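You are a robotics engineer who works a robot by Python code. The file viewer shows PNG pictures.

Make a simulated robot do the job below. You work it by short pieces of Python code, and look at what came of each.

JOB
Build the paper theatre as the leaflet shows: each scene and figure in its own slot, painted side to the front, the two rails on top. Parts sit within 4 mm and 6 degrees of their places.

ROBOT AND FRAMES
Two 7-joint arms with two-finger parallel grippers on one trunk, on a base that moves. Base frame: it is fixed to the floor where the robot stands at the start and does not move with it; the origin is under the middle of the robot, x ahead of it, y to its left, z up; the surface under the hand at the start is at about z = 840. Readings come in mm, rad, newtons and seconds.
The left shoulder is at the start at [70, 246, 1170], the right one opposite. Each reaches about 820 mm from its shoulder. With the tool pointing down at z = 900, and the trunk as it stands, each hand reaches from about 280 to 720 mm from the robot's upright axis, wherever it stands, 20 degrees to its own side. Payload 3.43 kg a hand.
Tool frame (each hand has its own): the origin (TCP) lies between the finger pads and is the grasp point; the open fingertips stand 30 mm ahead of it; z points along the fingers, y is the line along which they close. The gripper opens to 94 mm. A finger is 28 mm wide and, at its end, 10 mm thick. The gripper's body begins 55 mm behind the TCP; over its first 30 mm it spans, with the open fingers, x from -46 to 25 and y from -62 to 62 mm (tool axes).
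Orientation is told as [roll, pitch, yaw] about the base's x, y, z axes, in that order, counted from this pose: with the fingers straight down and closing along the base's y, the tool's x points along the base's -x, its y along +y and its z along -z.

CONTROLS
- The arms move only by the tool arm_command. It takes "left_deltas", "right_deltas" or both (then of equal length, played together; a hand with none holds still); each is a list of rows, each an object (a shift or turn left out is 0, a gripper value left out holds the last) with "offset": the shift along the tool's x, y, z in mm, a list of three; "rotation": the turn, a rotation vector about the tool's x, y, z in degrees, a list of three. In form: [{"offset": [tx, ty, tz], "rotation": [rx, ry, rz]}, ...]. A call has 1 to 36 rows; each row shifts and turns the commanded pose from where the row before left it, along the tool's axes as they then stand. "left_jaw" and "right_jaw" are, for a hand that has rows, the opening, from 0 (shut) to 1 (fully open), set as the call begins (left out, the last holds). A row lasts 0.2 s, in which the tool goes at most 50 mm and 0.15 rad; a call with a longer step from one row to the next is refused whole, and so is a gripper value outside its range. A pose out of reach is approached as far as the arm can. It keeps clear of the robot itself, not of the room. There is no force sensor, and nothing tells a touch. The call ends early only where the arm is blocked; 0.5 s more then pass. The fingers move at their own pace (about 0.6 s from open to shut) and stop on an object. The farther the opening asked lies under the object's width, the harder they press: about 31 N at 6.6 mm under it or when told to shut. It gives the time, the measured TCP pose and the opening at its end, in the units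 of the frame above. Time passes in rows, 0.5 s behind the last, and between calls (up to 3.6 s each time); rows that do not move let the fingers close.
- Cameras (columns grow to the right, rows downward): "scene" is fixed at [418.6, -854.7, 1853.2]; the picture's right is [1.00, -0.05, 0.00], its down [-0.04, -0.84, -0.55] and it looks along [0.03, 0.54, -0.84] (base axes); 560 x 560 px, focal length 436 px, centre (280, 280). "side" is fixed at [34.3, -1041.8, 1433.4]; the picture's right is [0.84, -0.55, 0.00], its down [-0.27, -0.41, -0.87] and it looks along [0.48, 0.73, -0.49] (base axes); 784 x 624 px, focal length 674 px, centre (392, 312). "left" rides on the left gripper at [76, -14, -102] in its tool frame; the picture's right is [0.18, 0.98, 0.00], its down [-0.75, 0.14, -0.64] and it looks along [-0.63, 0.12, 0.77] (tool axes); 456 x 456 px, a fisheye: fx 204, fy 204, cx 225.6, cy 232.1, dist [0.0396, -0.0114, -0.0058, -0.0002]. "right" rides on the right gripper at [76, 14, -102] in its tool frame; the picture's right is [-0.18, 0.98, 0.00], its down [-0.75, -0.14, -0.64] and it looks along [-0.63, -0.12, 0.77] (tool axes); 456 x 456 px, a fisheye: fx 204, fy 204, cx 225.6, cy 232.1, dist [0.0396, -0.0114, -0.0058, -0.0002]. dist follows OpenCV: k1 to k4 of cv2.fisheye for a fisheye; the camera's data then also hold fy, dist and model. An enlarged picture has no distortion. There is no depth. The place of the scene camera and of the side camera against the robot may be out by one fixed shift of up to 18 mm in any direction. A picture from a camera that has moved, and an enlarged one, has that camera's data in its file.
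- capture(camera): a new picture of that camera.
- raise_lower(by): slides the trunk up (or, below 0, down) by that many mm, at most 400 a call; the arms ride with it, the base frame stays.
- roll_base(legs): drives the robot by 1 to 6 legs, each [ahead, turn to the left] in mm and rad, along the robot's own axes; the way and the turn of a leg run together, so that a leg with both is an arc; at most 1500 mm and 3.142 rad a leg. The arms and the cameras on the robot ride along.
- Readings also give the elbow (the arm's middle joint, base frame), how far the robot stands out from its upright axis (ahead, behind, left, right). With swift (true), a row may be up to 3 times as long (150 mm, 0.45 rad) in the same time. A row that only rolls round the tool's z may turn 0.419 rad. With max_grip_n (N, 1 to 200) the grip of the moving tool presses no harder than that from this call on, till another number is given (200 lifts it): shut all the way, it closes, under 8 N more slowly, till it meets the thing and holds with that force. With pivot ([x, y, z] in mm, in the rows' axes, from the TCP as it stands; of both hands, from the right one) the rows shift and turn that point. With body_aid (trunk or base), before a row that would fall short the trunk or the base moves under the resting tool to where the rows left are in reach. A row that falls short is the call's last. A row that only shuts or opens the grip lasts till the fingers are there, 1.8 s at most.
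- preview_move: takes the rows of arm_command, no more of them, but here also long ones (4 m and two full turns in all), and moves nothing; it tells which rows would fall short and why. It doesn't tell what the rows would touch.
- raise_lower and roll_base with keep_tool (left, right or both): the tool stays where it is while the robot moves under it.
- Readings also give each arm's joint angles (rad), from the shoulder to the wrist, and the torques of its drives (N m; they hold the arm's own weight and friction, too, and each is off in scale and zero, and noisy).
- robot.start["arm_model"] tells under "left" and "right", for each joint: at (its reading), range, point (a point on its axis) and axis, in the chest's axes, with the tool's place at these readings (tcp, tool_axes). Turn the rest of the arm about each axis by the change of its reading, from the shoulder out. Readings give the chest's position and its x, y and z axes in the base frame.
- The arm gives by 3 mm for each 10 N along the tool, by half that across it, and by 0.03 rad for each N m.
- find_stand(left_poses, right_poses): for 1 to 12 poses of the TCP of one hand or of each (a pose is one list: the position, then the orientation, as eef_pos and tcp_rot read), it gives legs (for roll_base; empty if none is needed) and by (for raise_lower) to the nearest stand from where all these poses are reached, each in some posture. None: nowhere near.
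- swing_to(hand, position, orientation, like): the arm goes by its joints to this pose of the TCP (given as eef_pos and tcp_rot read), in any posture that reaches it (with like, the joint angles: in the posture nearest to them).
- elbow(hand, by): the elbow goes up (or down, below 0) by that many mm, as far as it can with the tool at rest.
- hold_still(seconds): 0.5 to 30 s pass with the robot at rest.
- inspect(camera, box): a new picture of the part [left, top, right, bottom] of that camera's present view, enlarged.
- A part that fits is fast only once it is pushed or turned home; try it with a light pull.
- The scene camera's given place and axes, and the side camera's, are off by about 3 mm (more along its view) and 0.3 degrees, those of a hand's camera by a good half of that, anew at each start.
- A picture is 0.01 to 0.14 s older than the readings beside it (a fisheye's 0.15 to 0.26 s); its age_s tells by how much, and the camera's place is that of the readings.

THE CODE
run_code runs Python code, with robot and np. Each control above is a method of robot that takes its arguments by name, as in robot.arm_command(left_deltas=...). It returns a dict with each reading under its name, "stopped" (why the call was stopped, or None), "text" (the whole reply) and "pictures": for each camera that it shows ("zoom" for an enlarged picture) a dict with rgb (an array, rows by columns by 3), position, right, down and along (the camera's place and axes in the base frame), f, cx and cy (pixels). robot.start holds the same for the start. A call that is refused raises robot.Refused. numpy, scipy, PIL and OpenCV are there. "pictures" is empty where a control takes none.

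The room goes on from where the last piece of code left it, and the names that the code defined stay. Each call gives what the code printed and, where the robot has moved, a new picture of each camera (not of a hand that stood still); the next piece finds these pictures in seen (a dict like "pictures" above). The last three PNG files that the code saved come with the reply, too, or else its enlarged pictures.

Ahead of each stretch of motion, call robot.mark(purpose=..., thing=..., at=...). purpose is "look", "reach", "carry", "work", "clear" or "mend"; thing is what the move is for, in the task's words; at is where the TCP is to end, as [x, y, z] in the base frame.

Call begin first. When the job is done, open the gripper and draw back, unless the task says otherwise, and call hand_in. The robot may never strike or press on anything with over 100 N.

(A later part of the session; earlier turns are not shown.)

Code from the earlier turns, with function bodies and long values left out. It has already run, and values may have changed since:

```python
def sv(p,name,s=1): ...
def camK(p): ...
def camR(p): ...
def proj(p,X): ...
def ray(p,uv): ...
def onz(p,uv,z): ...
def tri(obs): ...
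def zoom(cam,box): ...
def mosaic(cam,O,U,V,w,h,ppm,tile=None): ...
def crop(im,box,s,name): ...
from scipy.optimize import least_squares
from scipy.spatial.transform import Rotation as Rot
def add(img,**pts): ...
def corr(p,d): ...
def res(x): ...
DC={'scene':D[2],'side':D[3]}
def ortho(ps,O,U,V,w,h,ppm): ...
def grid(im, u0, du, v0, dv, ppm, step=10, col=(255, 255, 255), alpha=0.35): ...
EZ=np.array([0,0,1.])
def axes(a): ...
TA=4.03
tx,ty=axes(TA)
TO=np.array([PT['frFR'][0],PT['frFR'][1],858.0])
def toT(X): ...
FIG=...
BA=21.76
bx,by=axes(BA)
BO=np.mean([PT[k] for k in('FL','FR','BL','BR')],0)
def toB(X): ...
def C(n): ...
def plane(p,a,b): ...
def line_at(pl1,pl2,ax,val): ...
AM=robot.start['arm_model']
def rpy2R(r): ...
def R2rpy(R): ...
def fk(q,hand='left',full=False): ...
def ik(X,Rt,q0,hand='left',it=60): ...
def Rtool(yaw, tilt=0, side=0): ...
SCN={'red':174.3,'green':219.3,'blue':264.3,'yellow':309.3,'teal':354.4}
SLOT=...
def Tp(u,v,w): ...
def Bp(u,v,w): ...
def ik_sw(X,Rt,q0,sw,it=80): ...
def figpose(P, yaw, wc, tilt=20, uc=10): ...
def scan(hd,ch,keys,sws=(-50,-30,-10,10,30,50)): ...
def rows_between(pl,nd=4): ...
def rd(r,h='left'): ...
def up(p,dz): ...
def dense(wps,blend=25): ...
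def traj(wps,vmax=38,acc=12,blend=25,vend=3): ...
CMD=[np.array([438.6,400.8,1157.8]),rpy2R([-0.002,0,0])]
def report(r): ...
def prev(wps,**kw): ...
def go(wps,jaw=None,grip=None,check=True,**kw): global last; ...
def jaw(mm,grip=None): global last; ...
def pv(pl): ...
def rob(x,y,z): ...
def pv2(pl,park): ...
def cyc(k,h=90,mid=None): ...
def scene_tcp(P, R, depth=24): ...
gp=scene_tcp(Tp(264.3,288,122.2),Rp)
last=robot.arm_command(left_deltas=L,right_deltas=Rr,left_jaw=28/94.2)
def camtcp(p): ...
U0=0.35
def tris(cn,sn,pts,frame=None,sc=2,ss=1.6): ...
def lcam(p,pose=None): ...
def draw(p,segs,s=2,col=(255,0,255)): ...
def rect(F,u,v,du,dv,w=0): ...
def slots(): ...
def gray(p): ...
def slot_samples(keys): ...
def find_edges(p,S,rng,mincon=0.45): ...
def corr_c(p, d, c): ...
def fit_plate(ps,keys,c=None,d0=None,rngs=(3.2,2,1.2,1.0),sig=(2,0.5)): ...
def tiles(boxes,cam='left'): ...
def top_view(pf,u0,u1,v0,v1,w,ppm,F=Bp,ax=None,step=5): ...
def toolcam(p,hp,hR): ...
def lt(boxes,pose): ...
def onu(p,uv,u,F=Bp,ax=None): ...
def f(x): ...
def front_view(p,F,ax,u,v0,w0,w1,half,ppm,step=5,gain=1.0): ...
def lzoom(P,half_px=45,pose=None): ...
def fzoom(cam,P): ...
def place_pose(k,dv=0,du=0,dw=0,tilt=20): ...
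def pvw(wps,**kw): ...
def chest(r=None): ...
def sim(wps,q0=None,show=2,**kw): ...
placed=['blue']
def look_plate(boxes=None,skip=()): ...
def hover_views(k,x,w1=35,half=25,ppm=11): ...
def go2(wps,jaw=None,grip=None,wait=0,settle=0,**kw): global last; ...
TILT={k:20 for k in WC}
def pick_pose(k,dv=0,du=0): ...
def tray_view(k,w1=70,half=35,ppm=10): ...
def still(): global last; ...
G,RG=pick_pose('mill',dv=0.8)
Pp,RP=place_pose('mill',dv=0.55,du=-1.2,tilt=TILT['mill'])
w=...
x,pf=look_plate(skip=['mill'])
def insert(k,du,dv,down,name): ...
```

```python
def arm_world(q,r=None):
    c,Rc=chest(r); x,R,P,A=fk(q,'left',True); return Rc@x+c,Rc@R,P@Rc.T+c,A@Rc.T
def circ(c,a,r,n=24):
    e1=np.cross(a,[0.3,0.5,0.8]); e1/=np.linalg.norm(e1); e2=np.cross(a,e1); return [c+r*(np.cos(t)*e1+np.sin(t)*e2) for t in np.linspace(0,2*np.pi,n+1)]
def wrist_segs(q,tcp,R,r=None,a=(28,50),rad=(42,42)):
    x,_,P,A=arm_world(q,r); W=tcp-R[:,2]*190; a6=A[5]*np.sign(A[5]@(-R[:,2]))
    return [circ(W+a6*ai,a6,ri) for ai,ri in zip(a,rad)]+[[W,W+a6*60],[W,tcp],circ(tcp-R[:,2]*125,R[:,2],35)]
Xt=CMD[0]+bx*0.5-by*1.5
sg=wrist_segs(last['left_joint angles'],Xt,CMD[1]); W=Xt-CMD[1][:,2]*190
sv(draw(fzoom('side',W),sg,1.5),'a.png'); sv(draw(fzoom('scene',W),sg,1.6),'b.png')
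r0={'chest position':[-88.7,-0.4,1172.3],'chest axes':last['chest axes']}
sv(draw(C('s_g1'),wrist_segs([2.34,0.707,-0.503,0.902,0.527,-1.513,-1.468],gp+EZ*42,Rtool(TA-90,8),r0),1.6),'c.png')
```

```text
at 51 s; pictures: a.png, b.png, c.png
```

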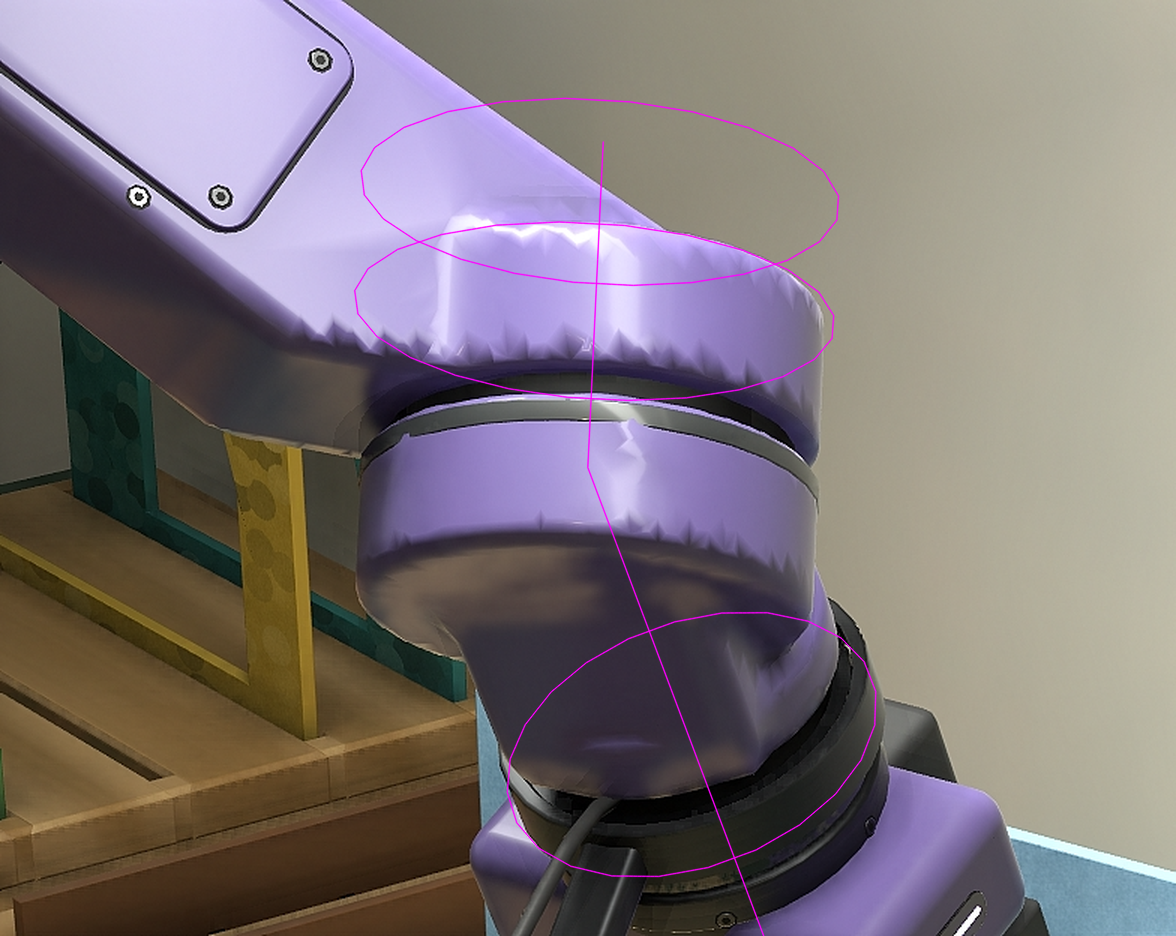

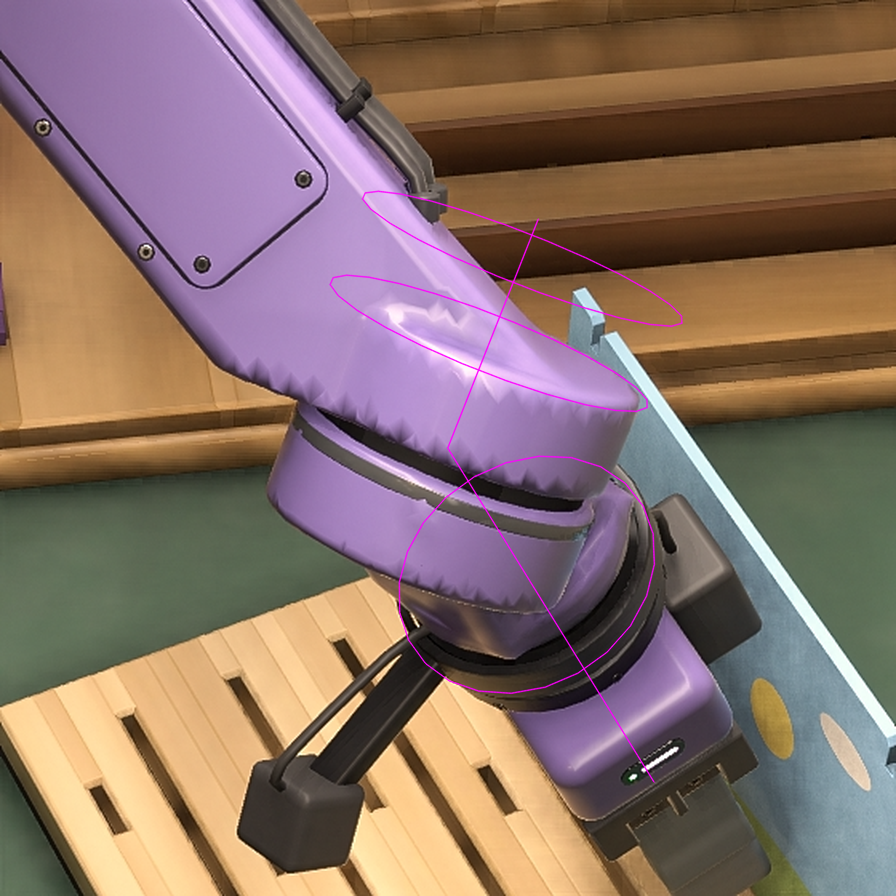

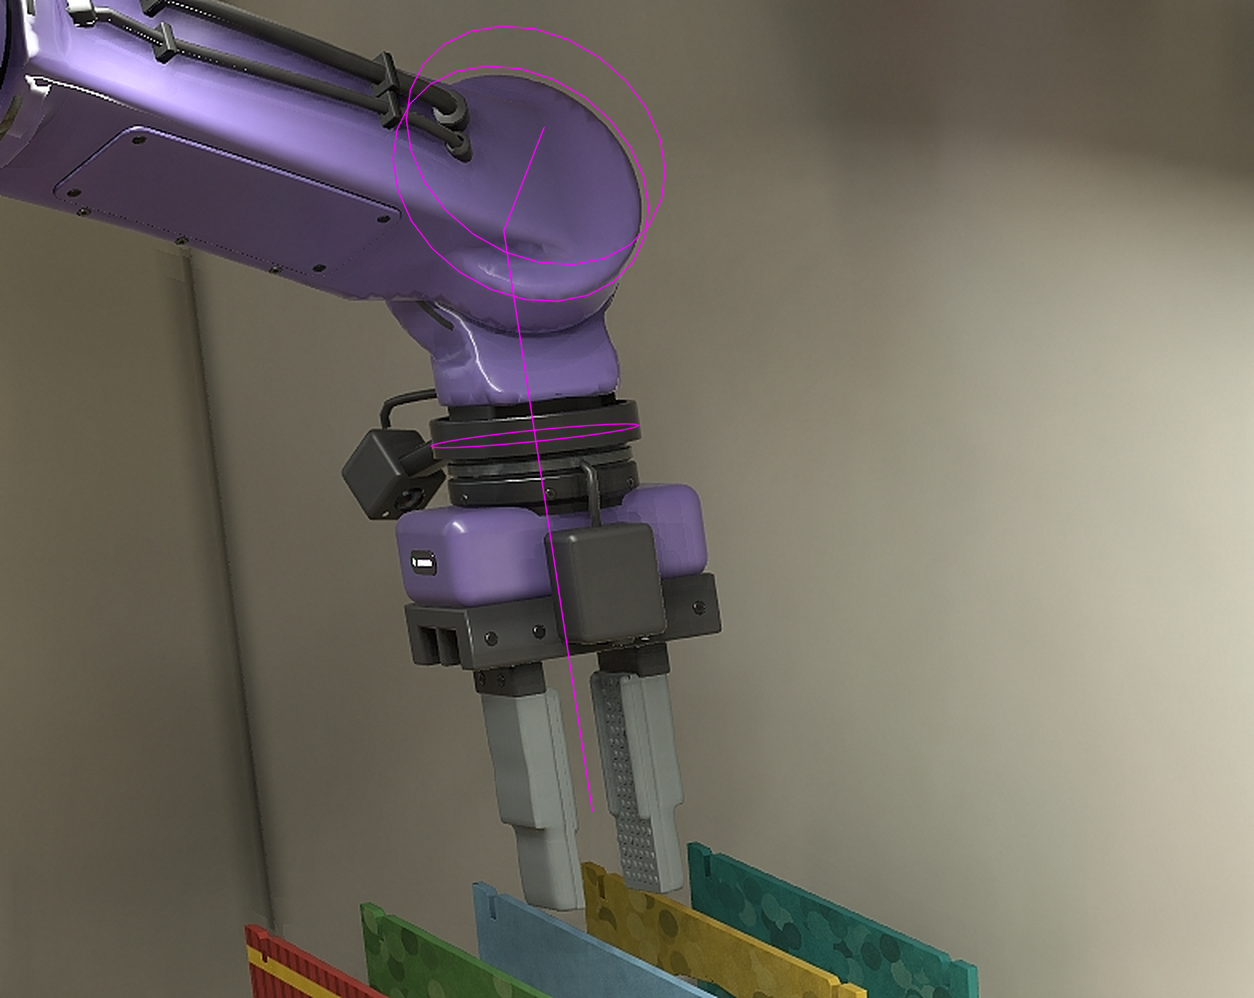

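```python
placed.append('mill')
def sim2(start,wps,q0,c,Rc,show=3,**kw):
    global last
    keep=(last,list(CMD)); last={'chest position':c,'chest axes':Rc.T,'left_joint angles':q0}; CMD[0],CMD[1]=start
    try:
        pl=traj([tuple(CMD)]+list(wps),**kw); q=np.array(q0,float); rg=np.array(AM['left']['range']); n=0
        for (Xa,Ra),(Xb,Rb) in zip(pl[:-1],pl[1:]):
            for s in (0.25,0.5,0.75,1):
                X=Rc.T@(Xa+(Xb-Xa)*s-c); Rt=Rc.T@Ra@Rot.from_rotvec(Rot.from_matrix(Ra.T@Rb).as_rotvec()*s).as_matrix()
                for _ in range(4):
                    x,R,P,A=fk(q,'left',True); e=np.r_[X-x,Rot.from_matrix(Rt@R.T).as_rotvec()*200]
                    J=np.vstack([np.cross(A,x-P).T,A.T*200]); q=np.clip(q+J.T@np.linalg.solve(J@J.T+4*np.eye(6),e),rg[:,0],rg[:,1])
            if n%show==0 or n==len(pl)-2: print(n+1,q.round(2),'err',round(np.linalg.norm(e),1),'elbow',(Rc@P[3]+c).round(),'a6.n',round(float((Rc@A[5])@tx),2))
            n+=1
    finally: last=keep[0]; CMD[0],CMD[1]=keep[1]
    return q
c,Rc=chest(); fwd=Rc[:,0].copy(); fwd[2]=0
ST=10
Rt_=Rtool(TA+90,ST); lean=Rot.from_rotvec(-ty*np.radians(1.5)).as_matrix()
piv=Tp(354.4,288,-8); gt=piv+lean@(scene_tcp(Tp(354.4,288,122.2),Rt_)-piv); Rtl=lean@Rt_; print(toT(gt))
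stage=gt+EZ*46-tx*22-fwd*110
w1=[(CMD[0]-CMD[1][:,2]*60+EZ*5,CMD[1],25,22),(Bp(20,30,175),Rtool(40,12),50),(stage,Rtl)]
print(toT(stage),pvw(w1)); q=sim2(tuple(CMD),w1,last['left_joint angles'],c,Rc)
print('after roll'); Rs_t=Rtool(BA+90,ST); st=scene_tcp(Bp(44+U0,0,122.2),Rs_t)
q=sim2((stage+fwd*110,Rtl),[(gt+EZ*42,Rtl),(gt,Rtl),(gt+EZ*47,Rtl),(gt+EZ*47-ty*215,Rtl),(Tp(190,55,175),Rt_),(st+EZ*45,Rs_t),(st,Rs_t)],q,c+fwd*110,Rc)
```

```text
[350.83708576 286.95811093 128.06220542]
[233.97901321 342.65734378 174.06220542] (22, 'every row is in reach')
1 [ 2.04 -0.14  0.12  1.13  2.32  0.9  -1.96] err 0.0 elbow [ 303.   31. 1273.] a6.n 0.4
4 [ 2.21 -0.14  0.16  1.25  2.34  0.97 -1.99] err 0.0 elbow [ 284.   40. 1317.] a6.n 0.39
7 [ 2.37  0.    0.16  1.33  2.43  1.18 -2.01] err 0.0 elbow [ 281.   87. 1356.] a6.n 0.32
10 [ 2.5   0.14  0.01  1.52  2.45  1.11 -1.92] err 0.0 elbow [ 276.  140. 1381.] a6.n 0.23
13 [ 2.59  0.28 -0.17  1.59  2.44  1.07 -1.9 ] err 0.0 elbow [ 274.  190. 1388.] a6.n 0.1
16 [ 2.63  0.42 -0.36  1.53  2.43  1.09 -1.94] err 0.0 elbow [ 276.  237. 1381.] a6.n -0.09
19 [ 2.61  0.58 -0.51  1.34  2.42  1.18 -2.01] err 0.0 elbow [ 285.  280. 1357.] a6.n -0.31
22 [ 2.56  0.68 -0.56  1.16  2.42  1.26 -2.07] err 0.0 elbow [ 293.  303. 1334.] a6.n -0.43
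after roll
1 [ 2.52  0.7  -0.53  1.1   2.43  1.29 -2.08] err 0.0 elbow [ 399.  253. 1325.] a6.n -0.44
4 [ 2.4   0.74 -0.46  1.02  2.45  1.26 -2.08] err 0.0 elbow [ 414.  254. 1301.] a6.n -0.43
7 [ 2.46  0.68 -0.48  1.05  2.43  1.33 -2.08] err 0.0 elbow [ 408.  243. 1320.] a6.n -0.44
10 [ 2.44  0.52 -0.39  1.19  2.47  1.29 -1.89] err 0.0 elbow [ 410.  197. 1339.] a6.n -0.29
13 [ 2.4   0.38 -0.3   1.22  2.52  1.3  -1.75] err 0.0 elbow [ 413.  154. 1345.] a6.n -0.17
16 [ 2.6   0.29 -0.33  1.59  2.54  1.15 -1.61] err 0.0 elbow [ 371.  149. 1389.] a6.n -0.04
19 [ 2.8   0.19 -0.33  1.93  2.57  1.02 -1.49] err 0.0 elbow [ 318.  144. 1425.] a6.n 0.07
22 [ 2.72  0.08 -0.19  1.87  2.66  1.08 -1.31] err 0.0 elbow [ 323.  101. 1420.] a6.n 0.15
25 [ 2.57 -0.08 -0.04  1.64  2.76  1.24 -1.12] err 0.0 elbow [ 335.   40. 1395.] a6.n 0.21
28 [ 2.45 -0.15 -0.    1.49  2.8   1.29 -1.01] err 0.0 elbow [ 346.    9. 1369.] a6.n 0.24
30 [ 2.39 -0.16 -0.    1.49  2.82  1.22 -0.98] err 0.0 elbow [ 355.    4. 1358.] a6.n 0.27
at 51 s; pictures: scene, side
```

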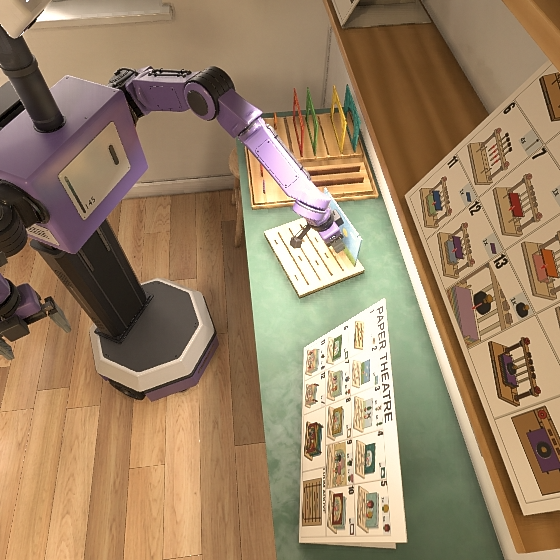

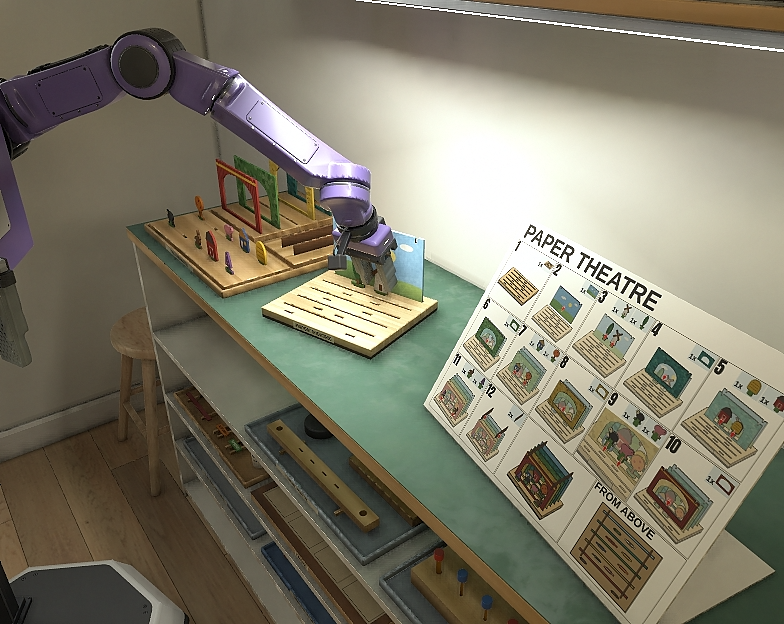

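```python
ST=4
Rt_=Rtool(TA+90,ST); gt=piv+lean@(scene_tcp(Tp(354.4,288,122.2),Rt_)-piv); Rtl=lean@Rt_
stage=gt+EZ*46-tx*26-fwd*110
w1=[(CMD[0]-CMD[1][:,2]*62+EZ*5,CMD[1],22,22),(Bp(20,30,175),Rtool(40,12),50),(stage,Rtl)]
robot.mark(purpose='clear',thing='windmill figure',at=list(w1[0][0]))
go2(w1,jaw=46,wait=2)
CH=[]
def roll(legs):
    global last
    c0,R0_=chest(); last=robot.roll_base(legs=legs); c1,R1_=chest()
    a=np.arctan2(R1_[1,0],R1_[0,0])-np.arctan2(R0_[1,0],R0_[0,0]); Rd=Rot.from_euler('z',a).as_matrix()
    d=CMD[0]-c0; X=c1+Rd@d; X[2]=CMD[0][2]; CMD[0],CMD[1]=X,Rd@CMD[1]
    print('chest',c0,'->',c1,'turn',np.degrees(a).round(2)); report(last)
robot.mark(purpose='reach',thing='teal scene',at=list(gt))
roll([[110,0]])
print(toT(CMD[0]))
```

```text
24 rows t 56.6 stopped None | pos [ 591.5  435.8 1033.6] read-cmd [0.3 0.  1.5] [-0.27 -0.06 -0.06] gap 46.3 
 q [2.621, 0.754, -0.539, 1.141, 2.426, 1.316, -2.135] tau [10.37, -13.07, 2.01, -7.87, 0.03, 0.03, -0.13] elbow [283.2, 323.2, 1329.9] chest z 1169.0
chest [ -89.8   -1.2 1169. ] -> [   5.8  -47.4 1169.9] turn -0.03
t 57.9 stopped None | pos [ 686.9  387.6 1034.8] read-cmd [-0.1 -1.6  2.7] [-0.09 -0.22  0.08] gap 46.3 
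 q [2.621, 0.754, -0.541, 1.141, 2.424, 1.318, -2.133] tau [10.21, -12.33, 2.39, -7.35, 0.21, -0.14, -0.06] elbow [384.7, 274.6, 1329.9] chest z 1169.9
[322.319163   290.06351292 174.13871697]
at 58 s; pictures: scene, right, left, side
```

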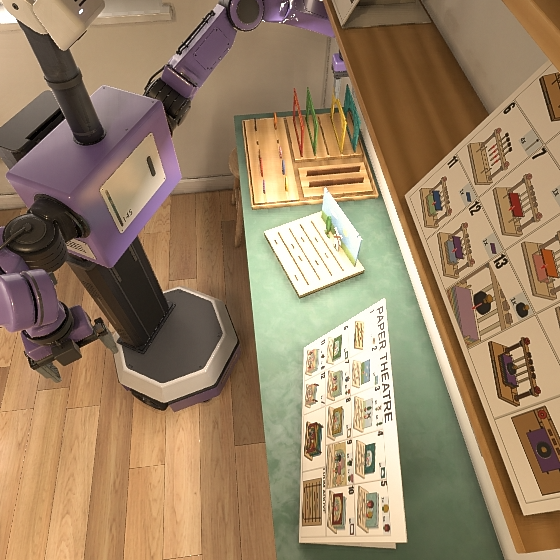

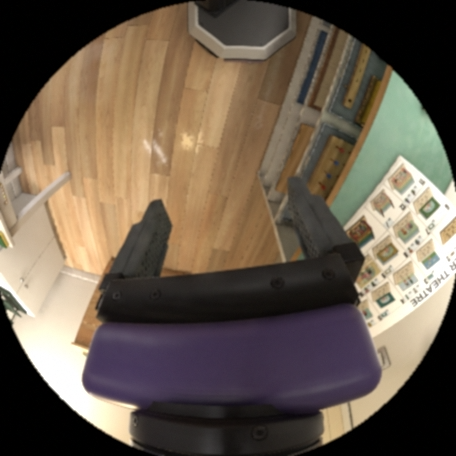

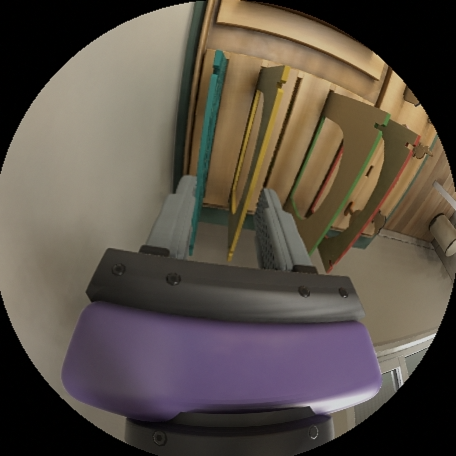

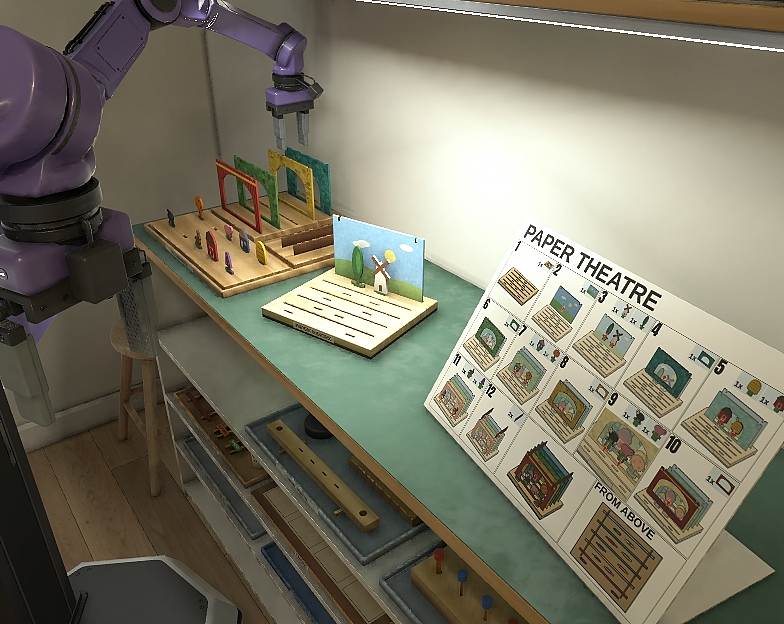

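```python
still()
def scene_top(u,F=Tp,v=288,w=122.2,h=100.2,t=2.05): return rect(F,u,v,t,h,w)
tl=tiles([[185,30,305,150],[290,50,440,200],[165,150,300,285]])
segs=[scene_top(SCN[k]) for k in ('red','green','yellow','teal')]+[rect(Tp,264.3,288,3.6,102.2),[Tp(407,50,-18),Tp(407,459,-18)]]
sv(np.hstack([draw(t,segs,1.9) for t in tl[:2]]),'a.png'); sv(draw(tl[2],segs,2.2),'b.png')
```

```text
at 58 s; pictures: scene, side, a.png, b.png
```

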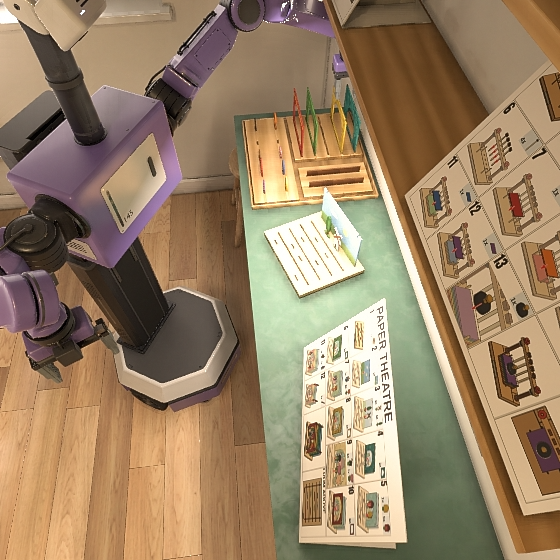

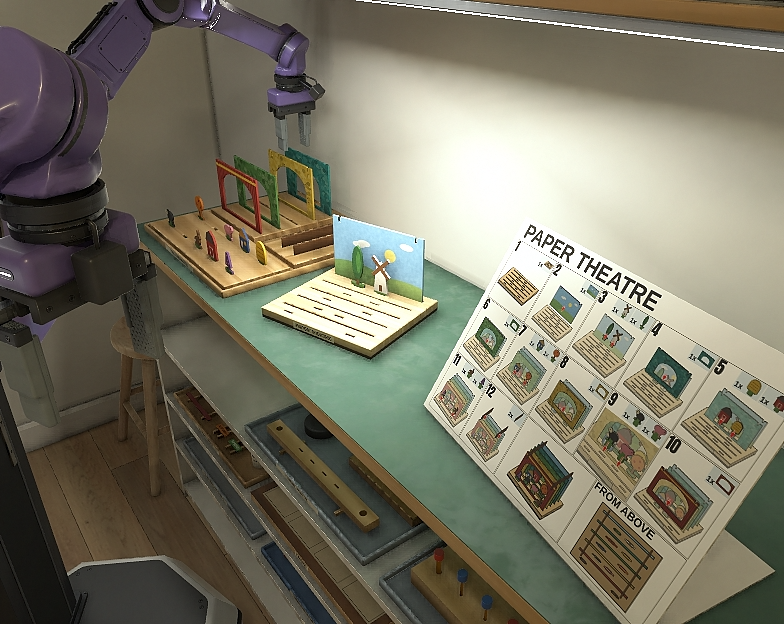

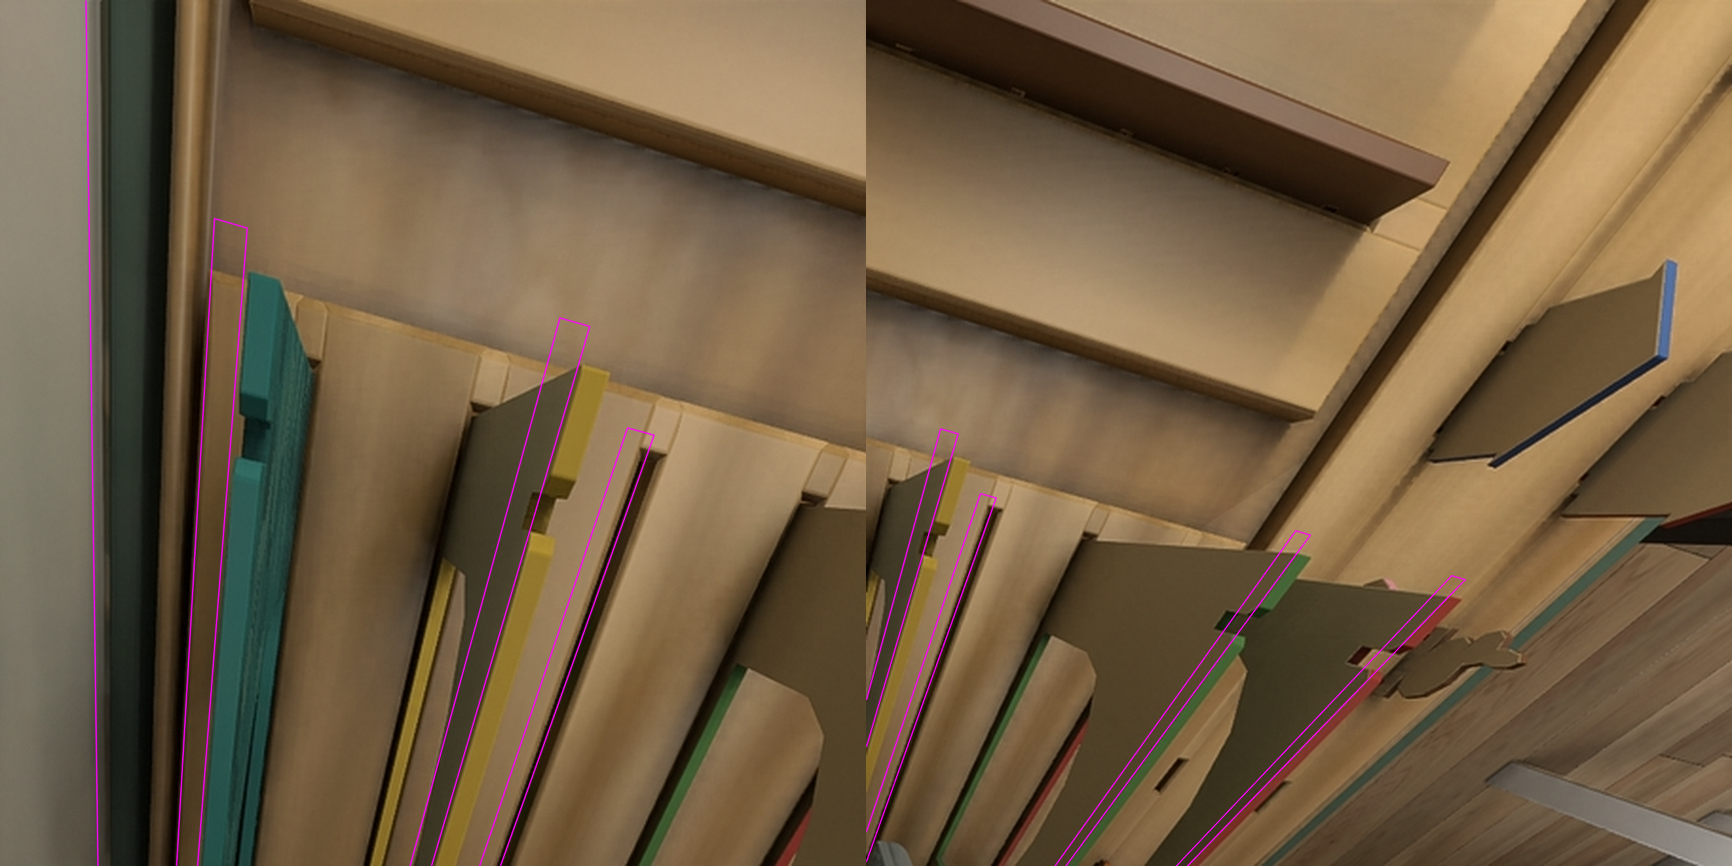

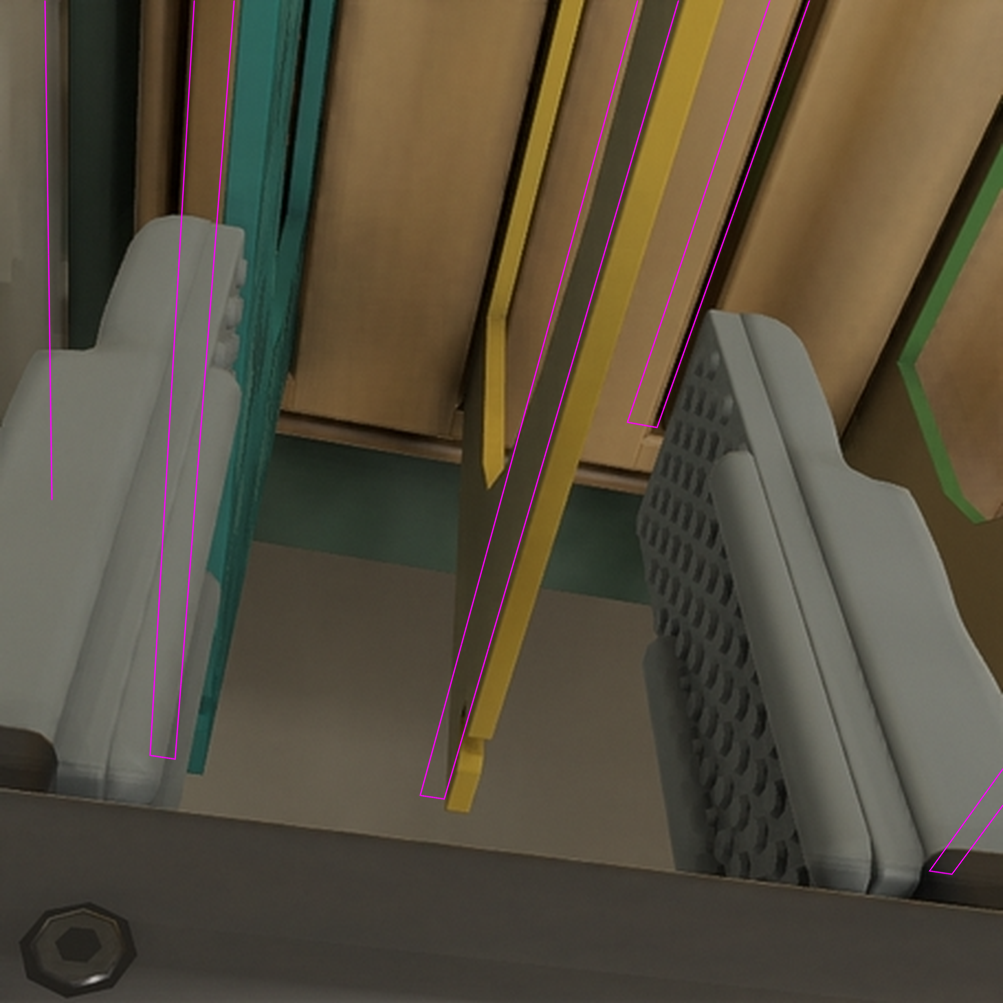

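```python
print(last['text'])
c1,R1_=chest(); CMD[0]=CMD[0]+np.r_[(c1-np.array([5.8,-47.4,0]))[:2],0]
print(toT(CMD[0]),toT(rd(last)[0]))
tl=[lcam(t) for t in tl]
ob=[(0,(249,271),(356.45,187.8)),(0,(279,279),(352.35,187.8)),(0,(581,365),(311.35,187.8)),(0,(610,373),(307.25,187.8)),(1,(1297-866,553),(221.35,187.8)),(1,(1311-866,557),(217.25,187.8)),(1,(1462-866,601),(172.25,187.8)),
    (2,(447,809),(311.35,388.2)),(2,(470,813),(307.25,388.2)),(2,(203,774),(352.35,388.2))]
def pnp(ob,tl,scs,extra=[]):
    O=[(tl[i],np.array(uv)/scs[i],Tp(*P,122.2) if len(P)==2 else Tp(*P)) for i,uv,P in ob]
    f=lambda d: np.concatenate([(proj(corr_c(p,d,CMD[0]),P)[0]-uv)/0.7 for p,uv,P in O]+[d[:3]/3,d[3:]/np.radians(0.25)])
    s=least_squares(f,np.zeros(6),x_scale='jac'); d=s.x
    print('hand off CMD (tray axes)',np.round([d[:3]@tx,d[:3]@ty,d[2]],2),np.degrees([d[3:]@tx,d[3:]@ty,d[5]]).round(2),'res',s.fun[:-6].round(1)); return d
d=pnp(ob+[(0,(636,446),(267.9,186,0))],tl,[1.9,1.9,2.2])
for uv in [(104,0),(110,866)]: print('table edge',toT(onz(corr_c(tl[0],d,CMD[0]),np.array(uv)/1.9,840)))
```

```text
clock: 58.4
left_eef_pos: [688.4, 385.4, 1034.0]
left_tcp_rot: [-0.028, -0.068, 1.642]
left_finger_gap: 46.3
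left_joint angles: [2.62, 0.754, -0.539, 1.141, 2.424, 1.318, -2.133]
left_joint torques: [10.6, -12.83, 2.19, -7.56, 0.15, -0.15, -0.09]
left_elbow: [383.6, 273.5, 1331.3]
right_eef_pos: [82.0, -532.0, 1146.4]
right_tcp_rot: [-0.001, -0.001, -1.074]
right_finger_gap: 94.2
right_joint angles: [1.351, 1.915, 2.349, 2.306, 1.047, 2.498, -3.005]
right_joint torques: [3.86, 2.92, 5.33, -2.05, 0.12, 0.02, 0.1]
right_elbow: [-227.0, -516.4, 1208.6]
trunk travel left (down, up): [-750.0, 90.0]
robot x, y, heading: [7.6, -48.5, -0.46]
stands out: [493.0, 272.0, 736.0, 599.0]
chest position: [8.4, -48.6, 1169.8]
chest axes: [[0.8953, -0.4454, 0.0012], [0.4454, 0.8953, 0.0], [-0.001, 0.0006, 1.0]]
[324.82839967 288.6837552  174.13871697] [323.41037523 286.22016167 176.        ]
hand off CMD (tray axes) [ 2.47 -2.18  0.3 ] [ 0.21  0.31 -0.08] res [-1.2  0.   0.1  0.7  0.8 -0.1  0.7 -0.   0.4 -0.1  0.7 -0.  -0.1 -1.5
 -1.2 -0.4 -0.7 -0.8  0.5  0.  -0.   1.9]
table edge [406.75994283 141.60596105 -18.        ]
table edge [406.42320342 327.9163494  -18.        ]
at 58 s; pictures: none, as the robot has not moved
```

```python
CMD[0]=CMD[0]+tx*2.4-ty*2.2
robot.mark(purpose='reach',thing='teal scene',at=list(gt))
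go2([(gt+EZ*44-tx*1.5,Rtl,10,12),(gt,Rtl,0,12)],jaw=26)
still()
sv(draw(tiles([[150,20,330,230]])[0],[scene_top(SCN[k]) for k in ('yellow','teal')],2.2),'a.png')
sv(fzoom('side',gt+EZ*90),'b.png',1.3)
```

```text
6 rows t 60.1 stopped None | pos [714.8 389.3 986.2] read-cmd [-0.9  0.6  0.1] [-0.11  0.12 -0.1 ] gap 26.1 
 q [2.419, 0.853, -0.37, 0.983, 2.386, 1.311, -2.119] tau [11.79, -10.95, 2.24, -7.29, 0.05, -0.09, -0.06] elbow [409.8, 281.6, 1286.8] chest z 1169.4
at 61 s; pictures: scene, left, side, a.png, b.png
```

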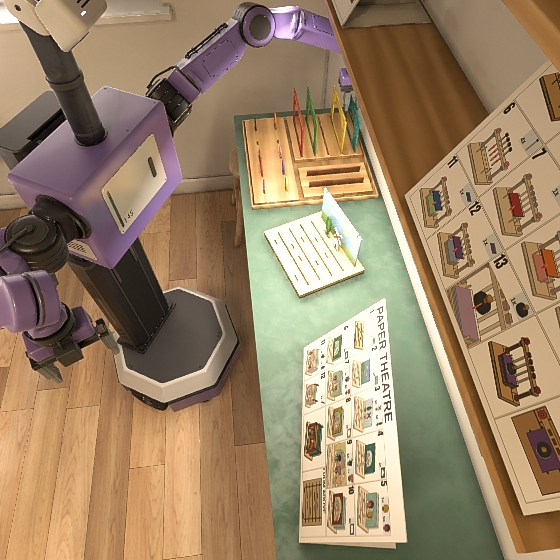

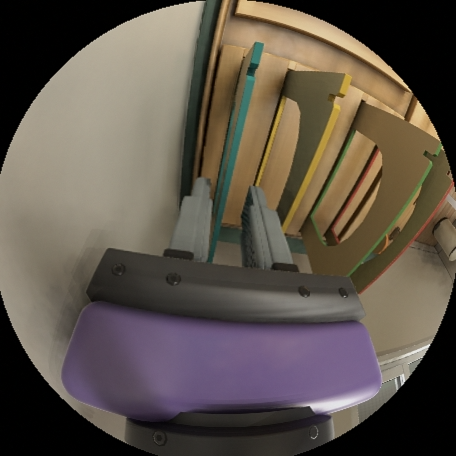

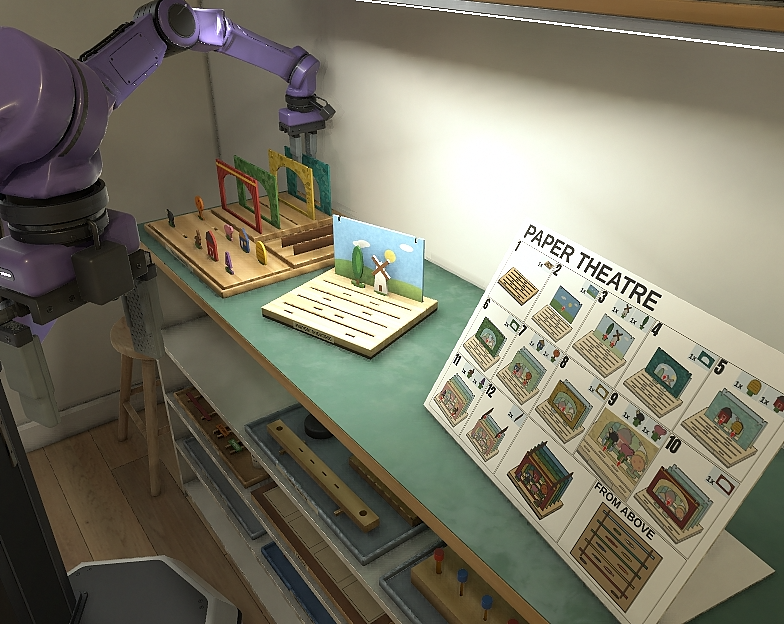

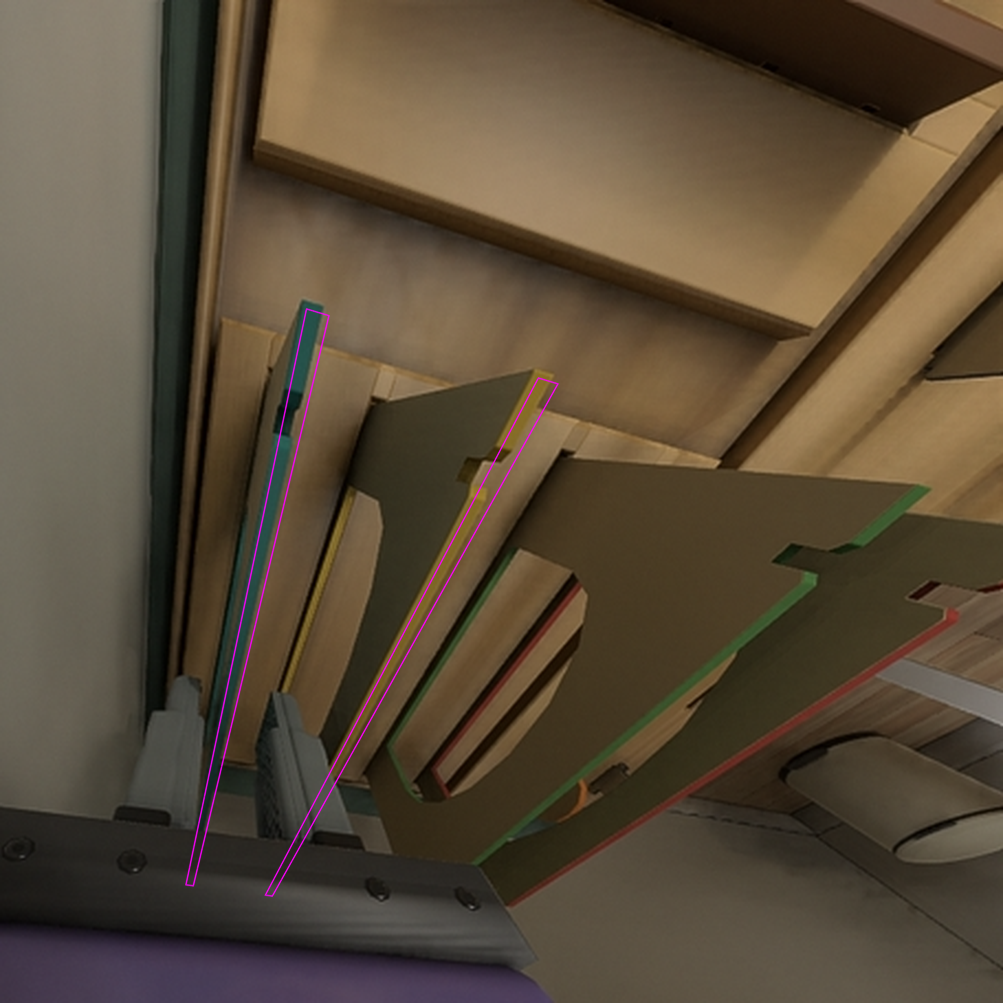

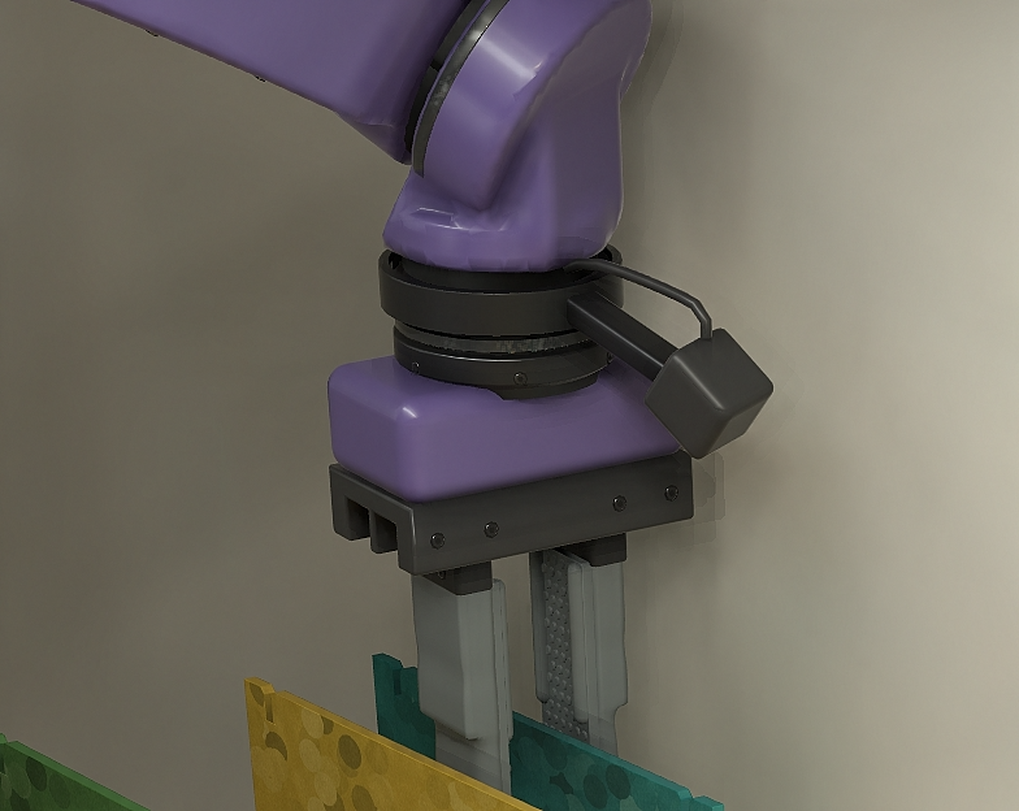

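```python
jaw(0,grip=30)
FS={'sheep':(-18,22,36),'poplar':(-12,12,83),'rabbit':(-17,15,44),'barn':(-24,24,63),'purple':(-15,15,44),'orange':(-20,20,57),'mill':(-20.5,20.5,74),'pig':(-22,18,36),'house':(-21,21,52),'hay':(-19,19,47)}
def obstacles(skip=()):
    O={}
    T=(TO,np.array([tx,ty,EZ])); B=(BO,np.array([bx,by,EZ]))
    for k in SCN:
        if k in skip: continue
        O[k]=(B,(SLOT[k][0]-1.7,-100.3,0),(SLOT[k][0]+2.4,100.3,122)) if k in placed else (T,(SCN[k]-2.1,187.7,0),(SCN[k]+2.1,388.3,122.3))
    for k,(a,b,h) in FS.items():
        if k in skip: continue
        F,(u,v)=(B,SLOT[k]) if k in placed else (T,FIG[k]); O[k]=(F,(u-2.2,v+a,0),(u+2.2,v+b,h))
    for k,v,vb in (('rail1',100,85),('rail2',50,-85)):
        if k not in skip: O[k]=(B,(-80,vb-2,100),(96,vb+2,136)) if k in placed else (T,(177,v-2.5,0),(353,v+2.5,19))
    O['tray']=(T,(-12,-12,-18),(395,412,0)); O['plate']=(B,(-100,-120,-19),(100,120,0)); O['wall']=(T,(406.5,-900,-500),(500,900,900)); O['shelf']=(T,(196,-900,485),(410,900,530))
    O['leaflet']=((np.zeros(3),np.eye(3)),(470,-900,840),(800,-360,1095))
    return O
def boxpts(lo,hi,st=5):
    g=[np.linspace(a,b,max(int(np.ceil((b-a)/st))+1,2)) for a,b in zip(lo,hi)]; M=np.stack(np.meshgrid(*g,indexing='ij'),-1).reshape(-1,3)
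    return M[((M==np.array(lo))|(M==np.array(hi))).any(1)]
def hand_pts(gap):
    h=gap/2; P={}
    P['finger']=np.vstack([boxpts((-14,a,3),(14,a+10,30),3) for a in (h,-h-10)]+[boxpts((-15,a,-55),(15,a+14.5,3),4) for a in (h,-h-14.5)])
    P['body']=np.vstack([boxpts((-25,-47,-112),(25,47,-55),7),boxpts((-46,-18,-115),(-25,18,-64),7),boxpts((-37,-37,-160),(37,37,-112),12)])
    P['cam']=boxpts((63,-35,-132),(107,2,-88),8)
    s=np.random.RandomState(0).randn(150,3); P['wrist']=s/np.linalg.norm(s,axis=1)[:,None]*49+[0,0,-190]
    return P
def clear(wps,gap,held=None,skip=(),start=None,lim=14,**kw):
    pl=traj([start or tuple(CMD)]+list(wps),**kw); O=obstacles(skip); HP=hand_pts(gap); out={}
    if held is not None: HP['held']=held
    for i,((Xa,Ra),(Xb,Rb)) in enumerate(zip(pl[:-1],pl[1:])):
        for s in (0.25,0.5,0.75,1):
            X=Xa+(Xb-Xa)*s; R=Ra@Rot.from_rotvec(Rot.from_matrix(Ra.T@Rb).as_rotvec()*s).as_matrix()
            for n,P in HP.items():
                W=P@R.T+X
                for k,((o,A),lo,hi) in O.items():
                    L=(W-o)@A.T; dd=np.linalg.norm(np.maximum(np.maximum(np.array(lo)-L,L-np.array(hi)),0),axis=1).min()
                    if dd<lim: out.setdefault((n,k),{}); out[(n,k)][i+1]=min(out[(n,k)].get(i+1,99),dd)
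    print('rows',len(pl)-1)
    for key,d in out.items(): print('  ',key,' '.join(f'{i}:{v:.0f}' for i,v in d.items()))
def held_pts(lo,hi,F,pose): 
    P=boxpts(lo,hi,5); W=np.array([F(*p) for p in P]); return (W-pose[0])@pose[1]
gt0=scene_tcp(Tp(354.4,288,122.2),Rt_)
hp=held_pts((352.4,187.8-1.7,-14),(356.4,388.2-1.7,122.2),Tp,(gt0,Rt_))
Rs_t=Rtool(BA+90,ST); st=scene_tcp(Bp(44+U0,0,122.2),Rs_t)+by*(1.7+0.8)-bx*0.3
upl=lean@EZ
w=[(gt+upl*18,Rtl,0,12),(gt+upl*48,Rtl,14),(Tp(335,62,176),Rt_,45),(Tp(150,55,208),Rtool(TA+90+5,ST),45),(Bp(22,130,204),Rs_t,40),(st+EZ*42-bx*7+by*8,Rs_t,18),(st+EZ*20,Rs_t,0,14)]
clear(w,4,hp,skip=['teal']); print(pvw(w)); sim(w,show=4)
```

```text
t 61.1 stopped None | pos [715.3 388.9 986.5] read-cmd [-0.4  0.2  0.4] [-0.04 -0.05 -0.06] gap 2.9 
 q [2.423, 0.853, -0.37, 0.984, 2.386, 1.307, -2.115] tau [11.24, -10.54, 1.95, -7.21, 0.09, 0.0, -0.01] elbow [405.2, 280.1, 1284.8] chest z 1169.5
rows 27
   ('body', 'wall') 1:10 2:10 3:11 4:11 5:12 6:13
   ('held', 'tray') 1:0 2:0 3:11
   ('held', 'hay') 21:14
   ('held', 'plate') 26:14 27:6
   ('held', 'poplar') 27:14
   ('held', 'mill') 27:14
(27, 'every row is in reach')
1 [ 2.42  0.85 -0.37  0.97  2.38  1.33 -2.13] elbow(chest) [212. 470. 120.]
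5 [ 2.51  0.77 -0.41  1.03  2.37  1.39 -2.11] elbow(chest) [209. 456. 146.]
9 [ 2.5   0.55 -0.28  1.25  2.43  1.31 -1.82] elbow(chest) [238. 406. 177.]
13 [ 2.66  0.41 -0.27  1.57  2.47  1.2  -1.6 ] elbow(chest) [216. 369. 219.]
17 [ 2.97  0.21 -0.33  2.07  2.57  1.06 -1.41] elbow(chest) [146. 318. 272.]
21 [ 2.86 -0.03 -0.09  1.99  2.86  1.08 -1.11] elbow(chest) [179. 240. 270.]
25 [ 2.56 -0.1   0.02  1.63  2.86  1.15 -1.  ] elbow(chest) [254. 218. 224.]
27 [ 2.49 -0.1   0.02  1.58  2.86  1.12 -0.98] elbow(chest) [269. 218. 211.]
at 61 s; pictures: scene, left, side
```

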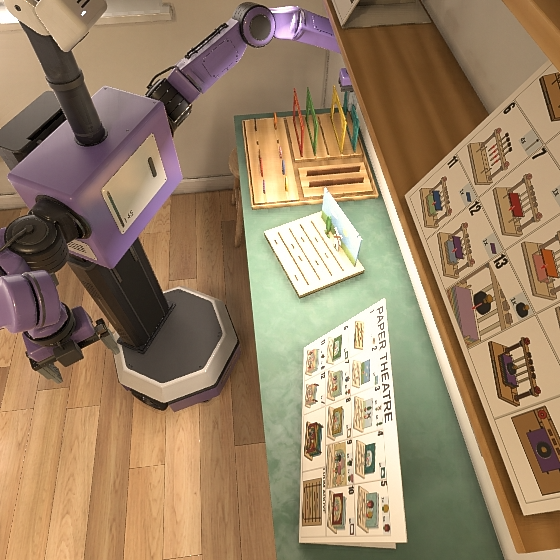

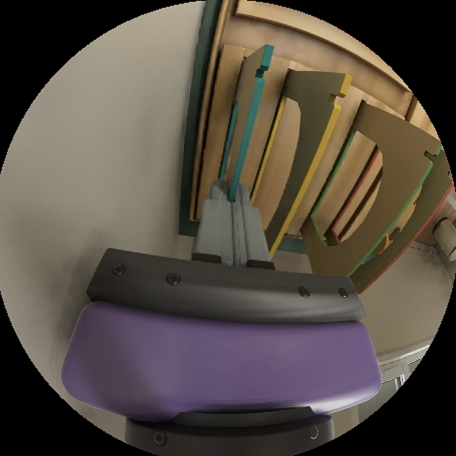

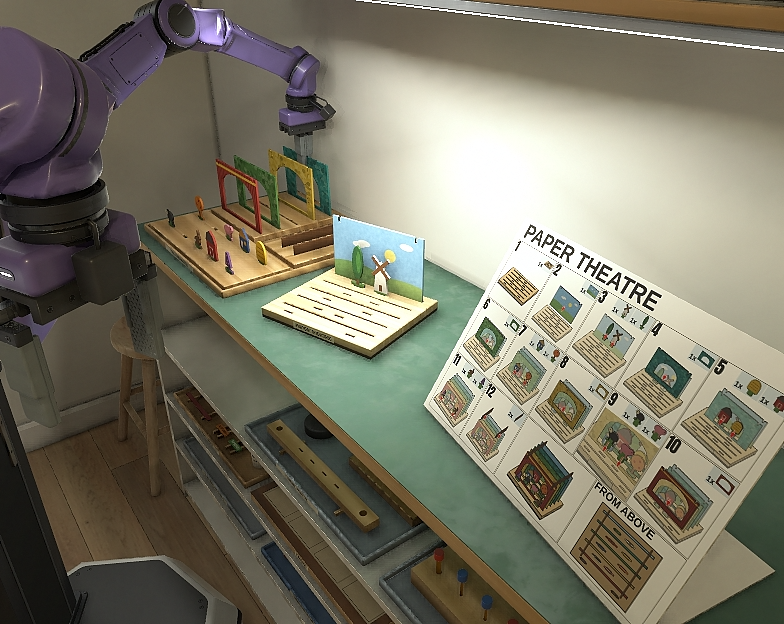

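```python
robot.mark(purpose='carry',thing='teal scene',at=list(st))
go2(w); still()
HOFF=np.array([0.3,-0.8,-0.5])
x,pf=look_plate(skip=['teal'])
def scene_views(k,x,wb):
    u=SLOT[k][0]+U0
    hi=[corr_c(lzoom(Bp(u,v,0),38),x,CMD[0]) for v in (-95,-50,0,40)]
    sv(np.vstack([top_view(hi,u-12,u+12,-110,20,wb,12),top_view(hi,u-12,u+12,-110,20,-1.4,12)]),'a.png')
    ps=corr(zoom('side',[300,195,450,335]),DC['side'])
    sv(grid(ortho(ps,Bp(u-2,110,150),-by,-EZ,220,160,6),110,-1,150,-1,6,10,alpha=0.25),'b.png'); return hi
hi=scene_views('teal',x,6)
```

```text
27 rows t 67.2 stopped None | pos [ 586.5  -93.4 1009.7] read-cmd [-3.2  0.9  2.3] [-0.26  0.21  0.16] gap 2.9 
 q [2.463, 0.166, 0.25, 1.592, 2.438, 1.173, -0.723] tau [14.94, 0.93, 2.58, -7.09, 0.12, 0.03, -0.1] elbow [378.8, 88.6, 1374.8] chest z 1171.0
edges [112, 152, 186, 184] median mm 0.05 | hand off CMD in plate axes [ 0.12  1.05 -0.32] deg [-0.21  0.24  0.29] bias [-0.05 -0.66]
at 68 s; pictures: scene, left, side, a.png, b.png
```

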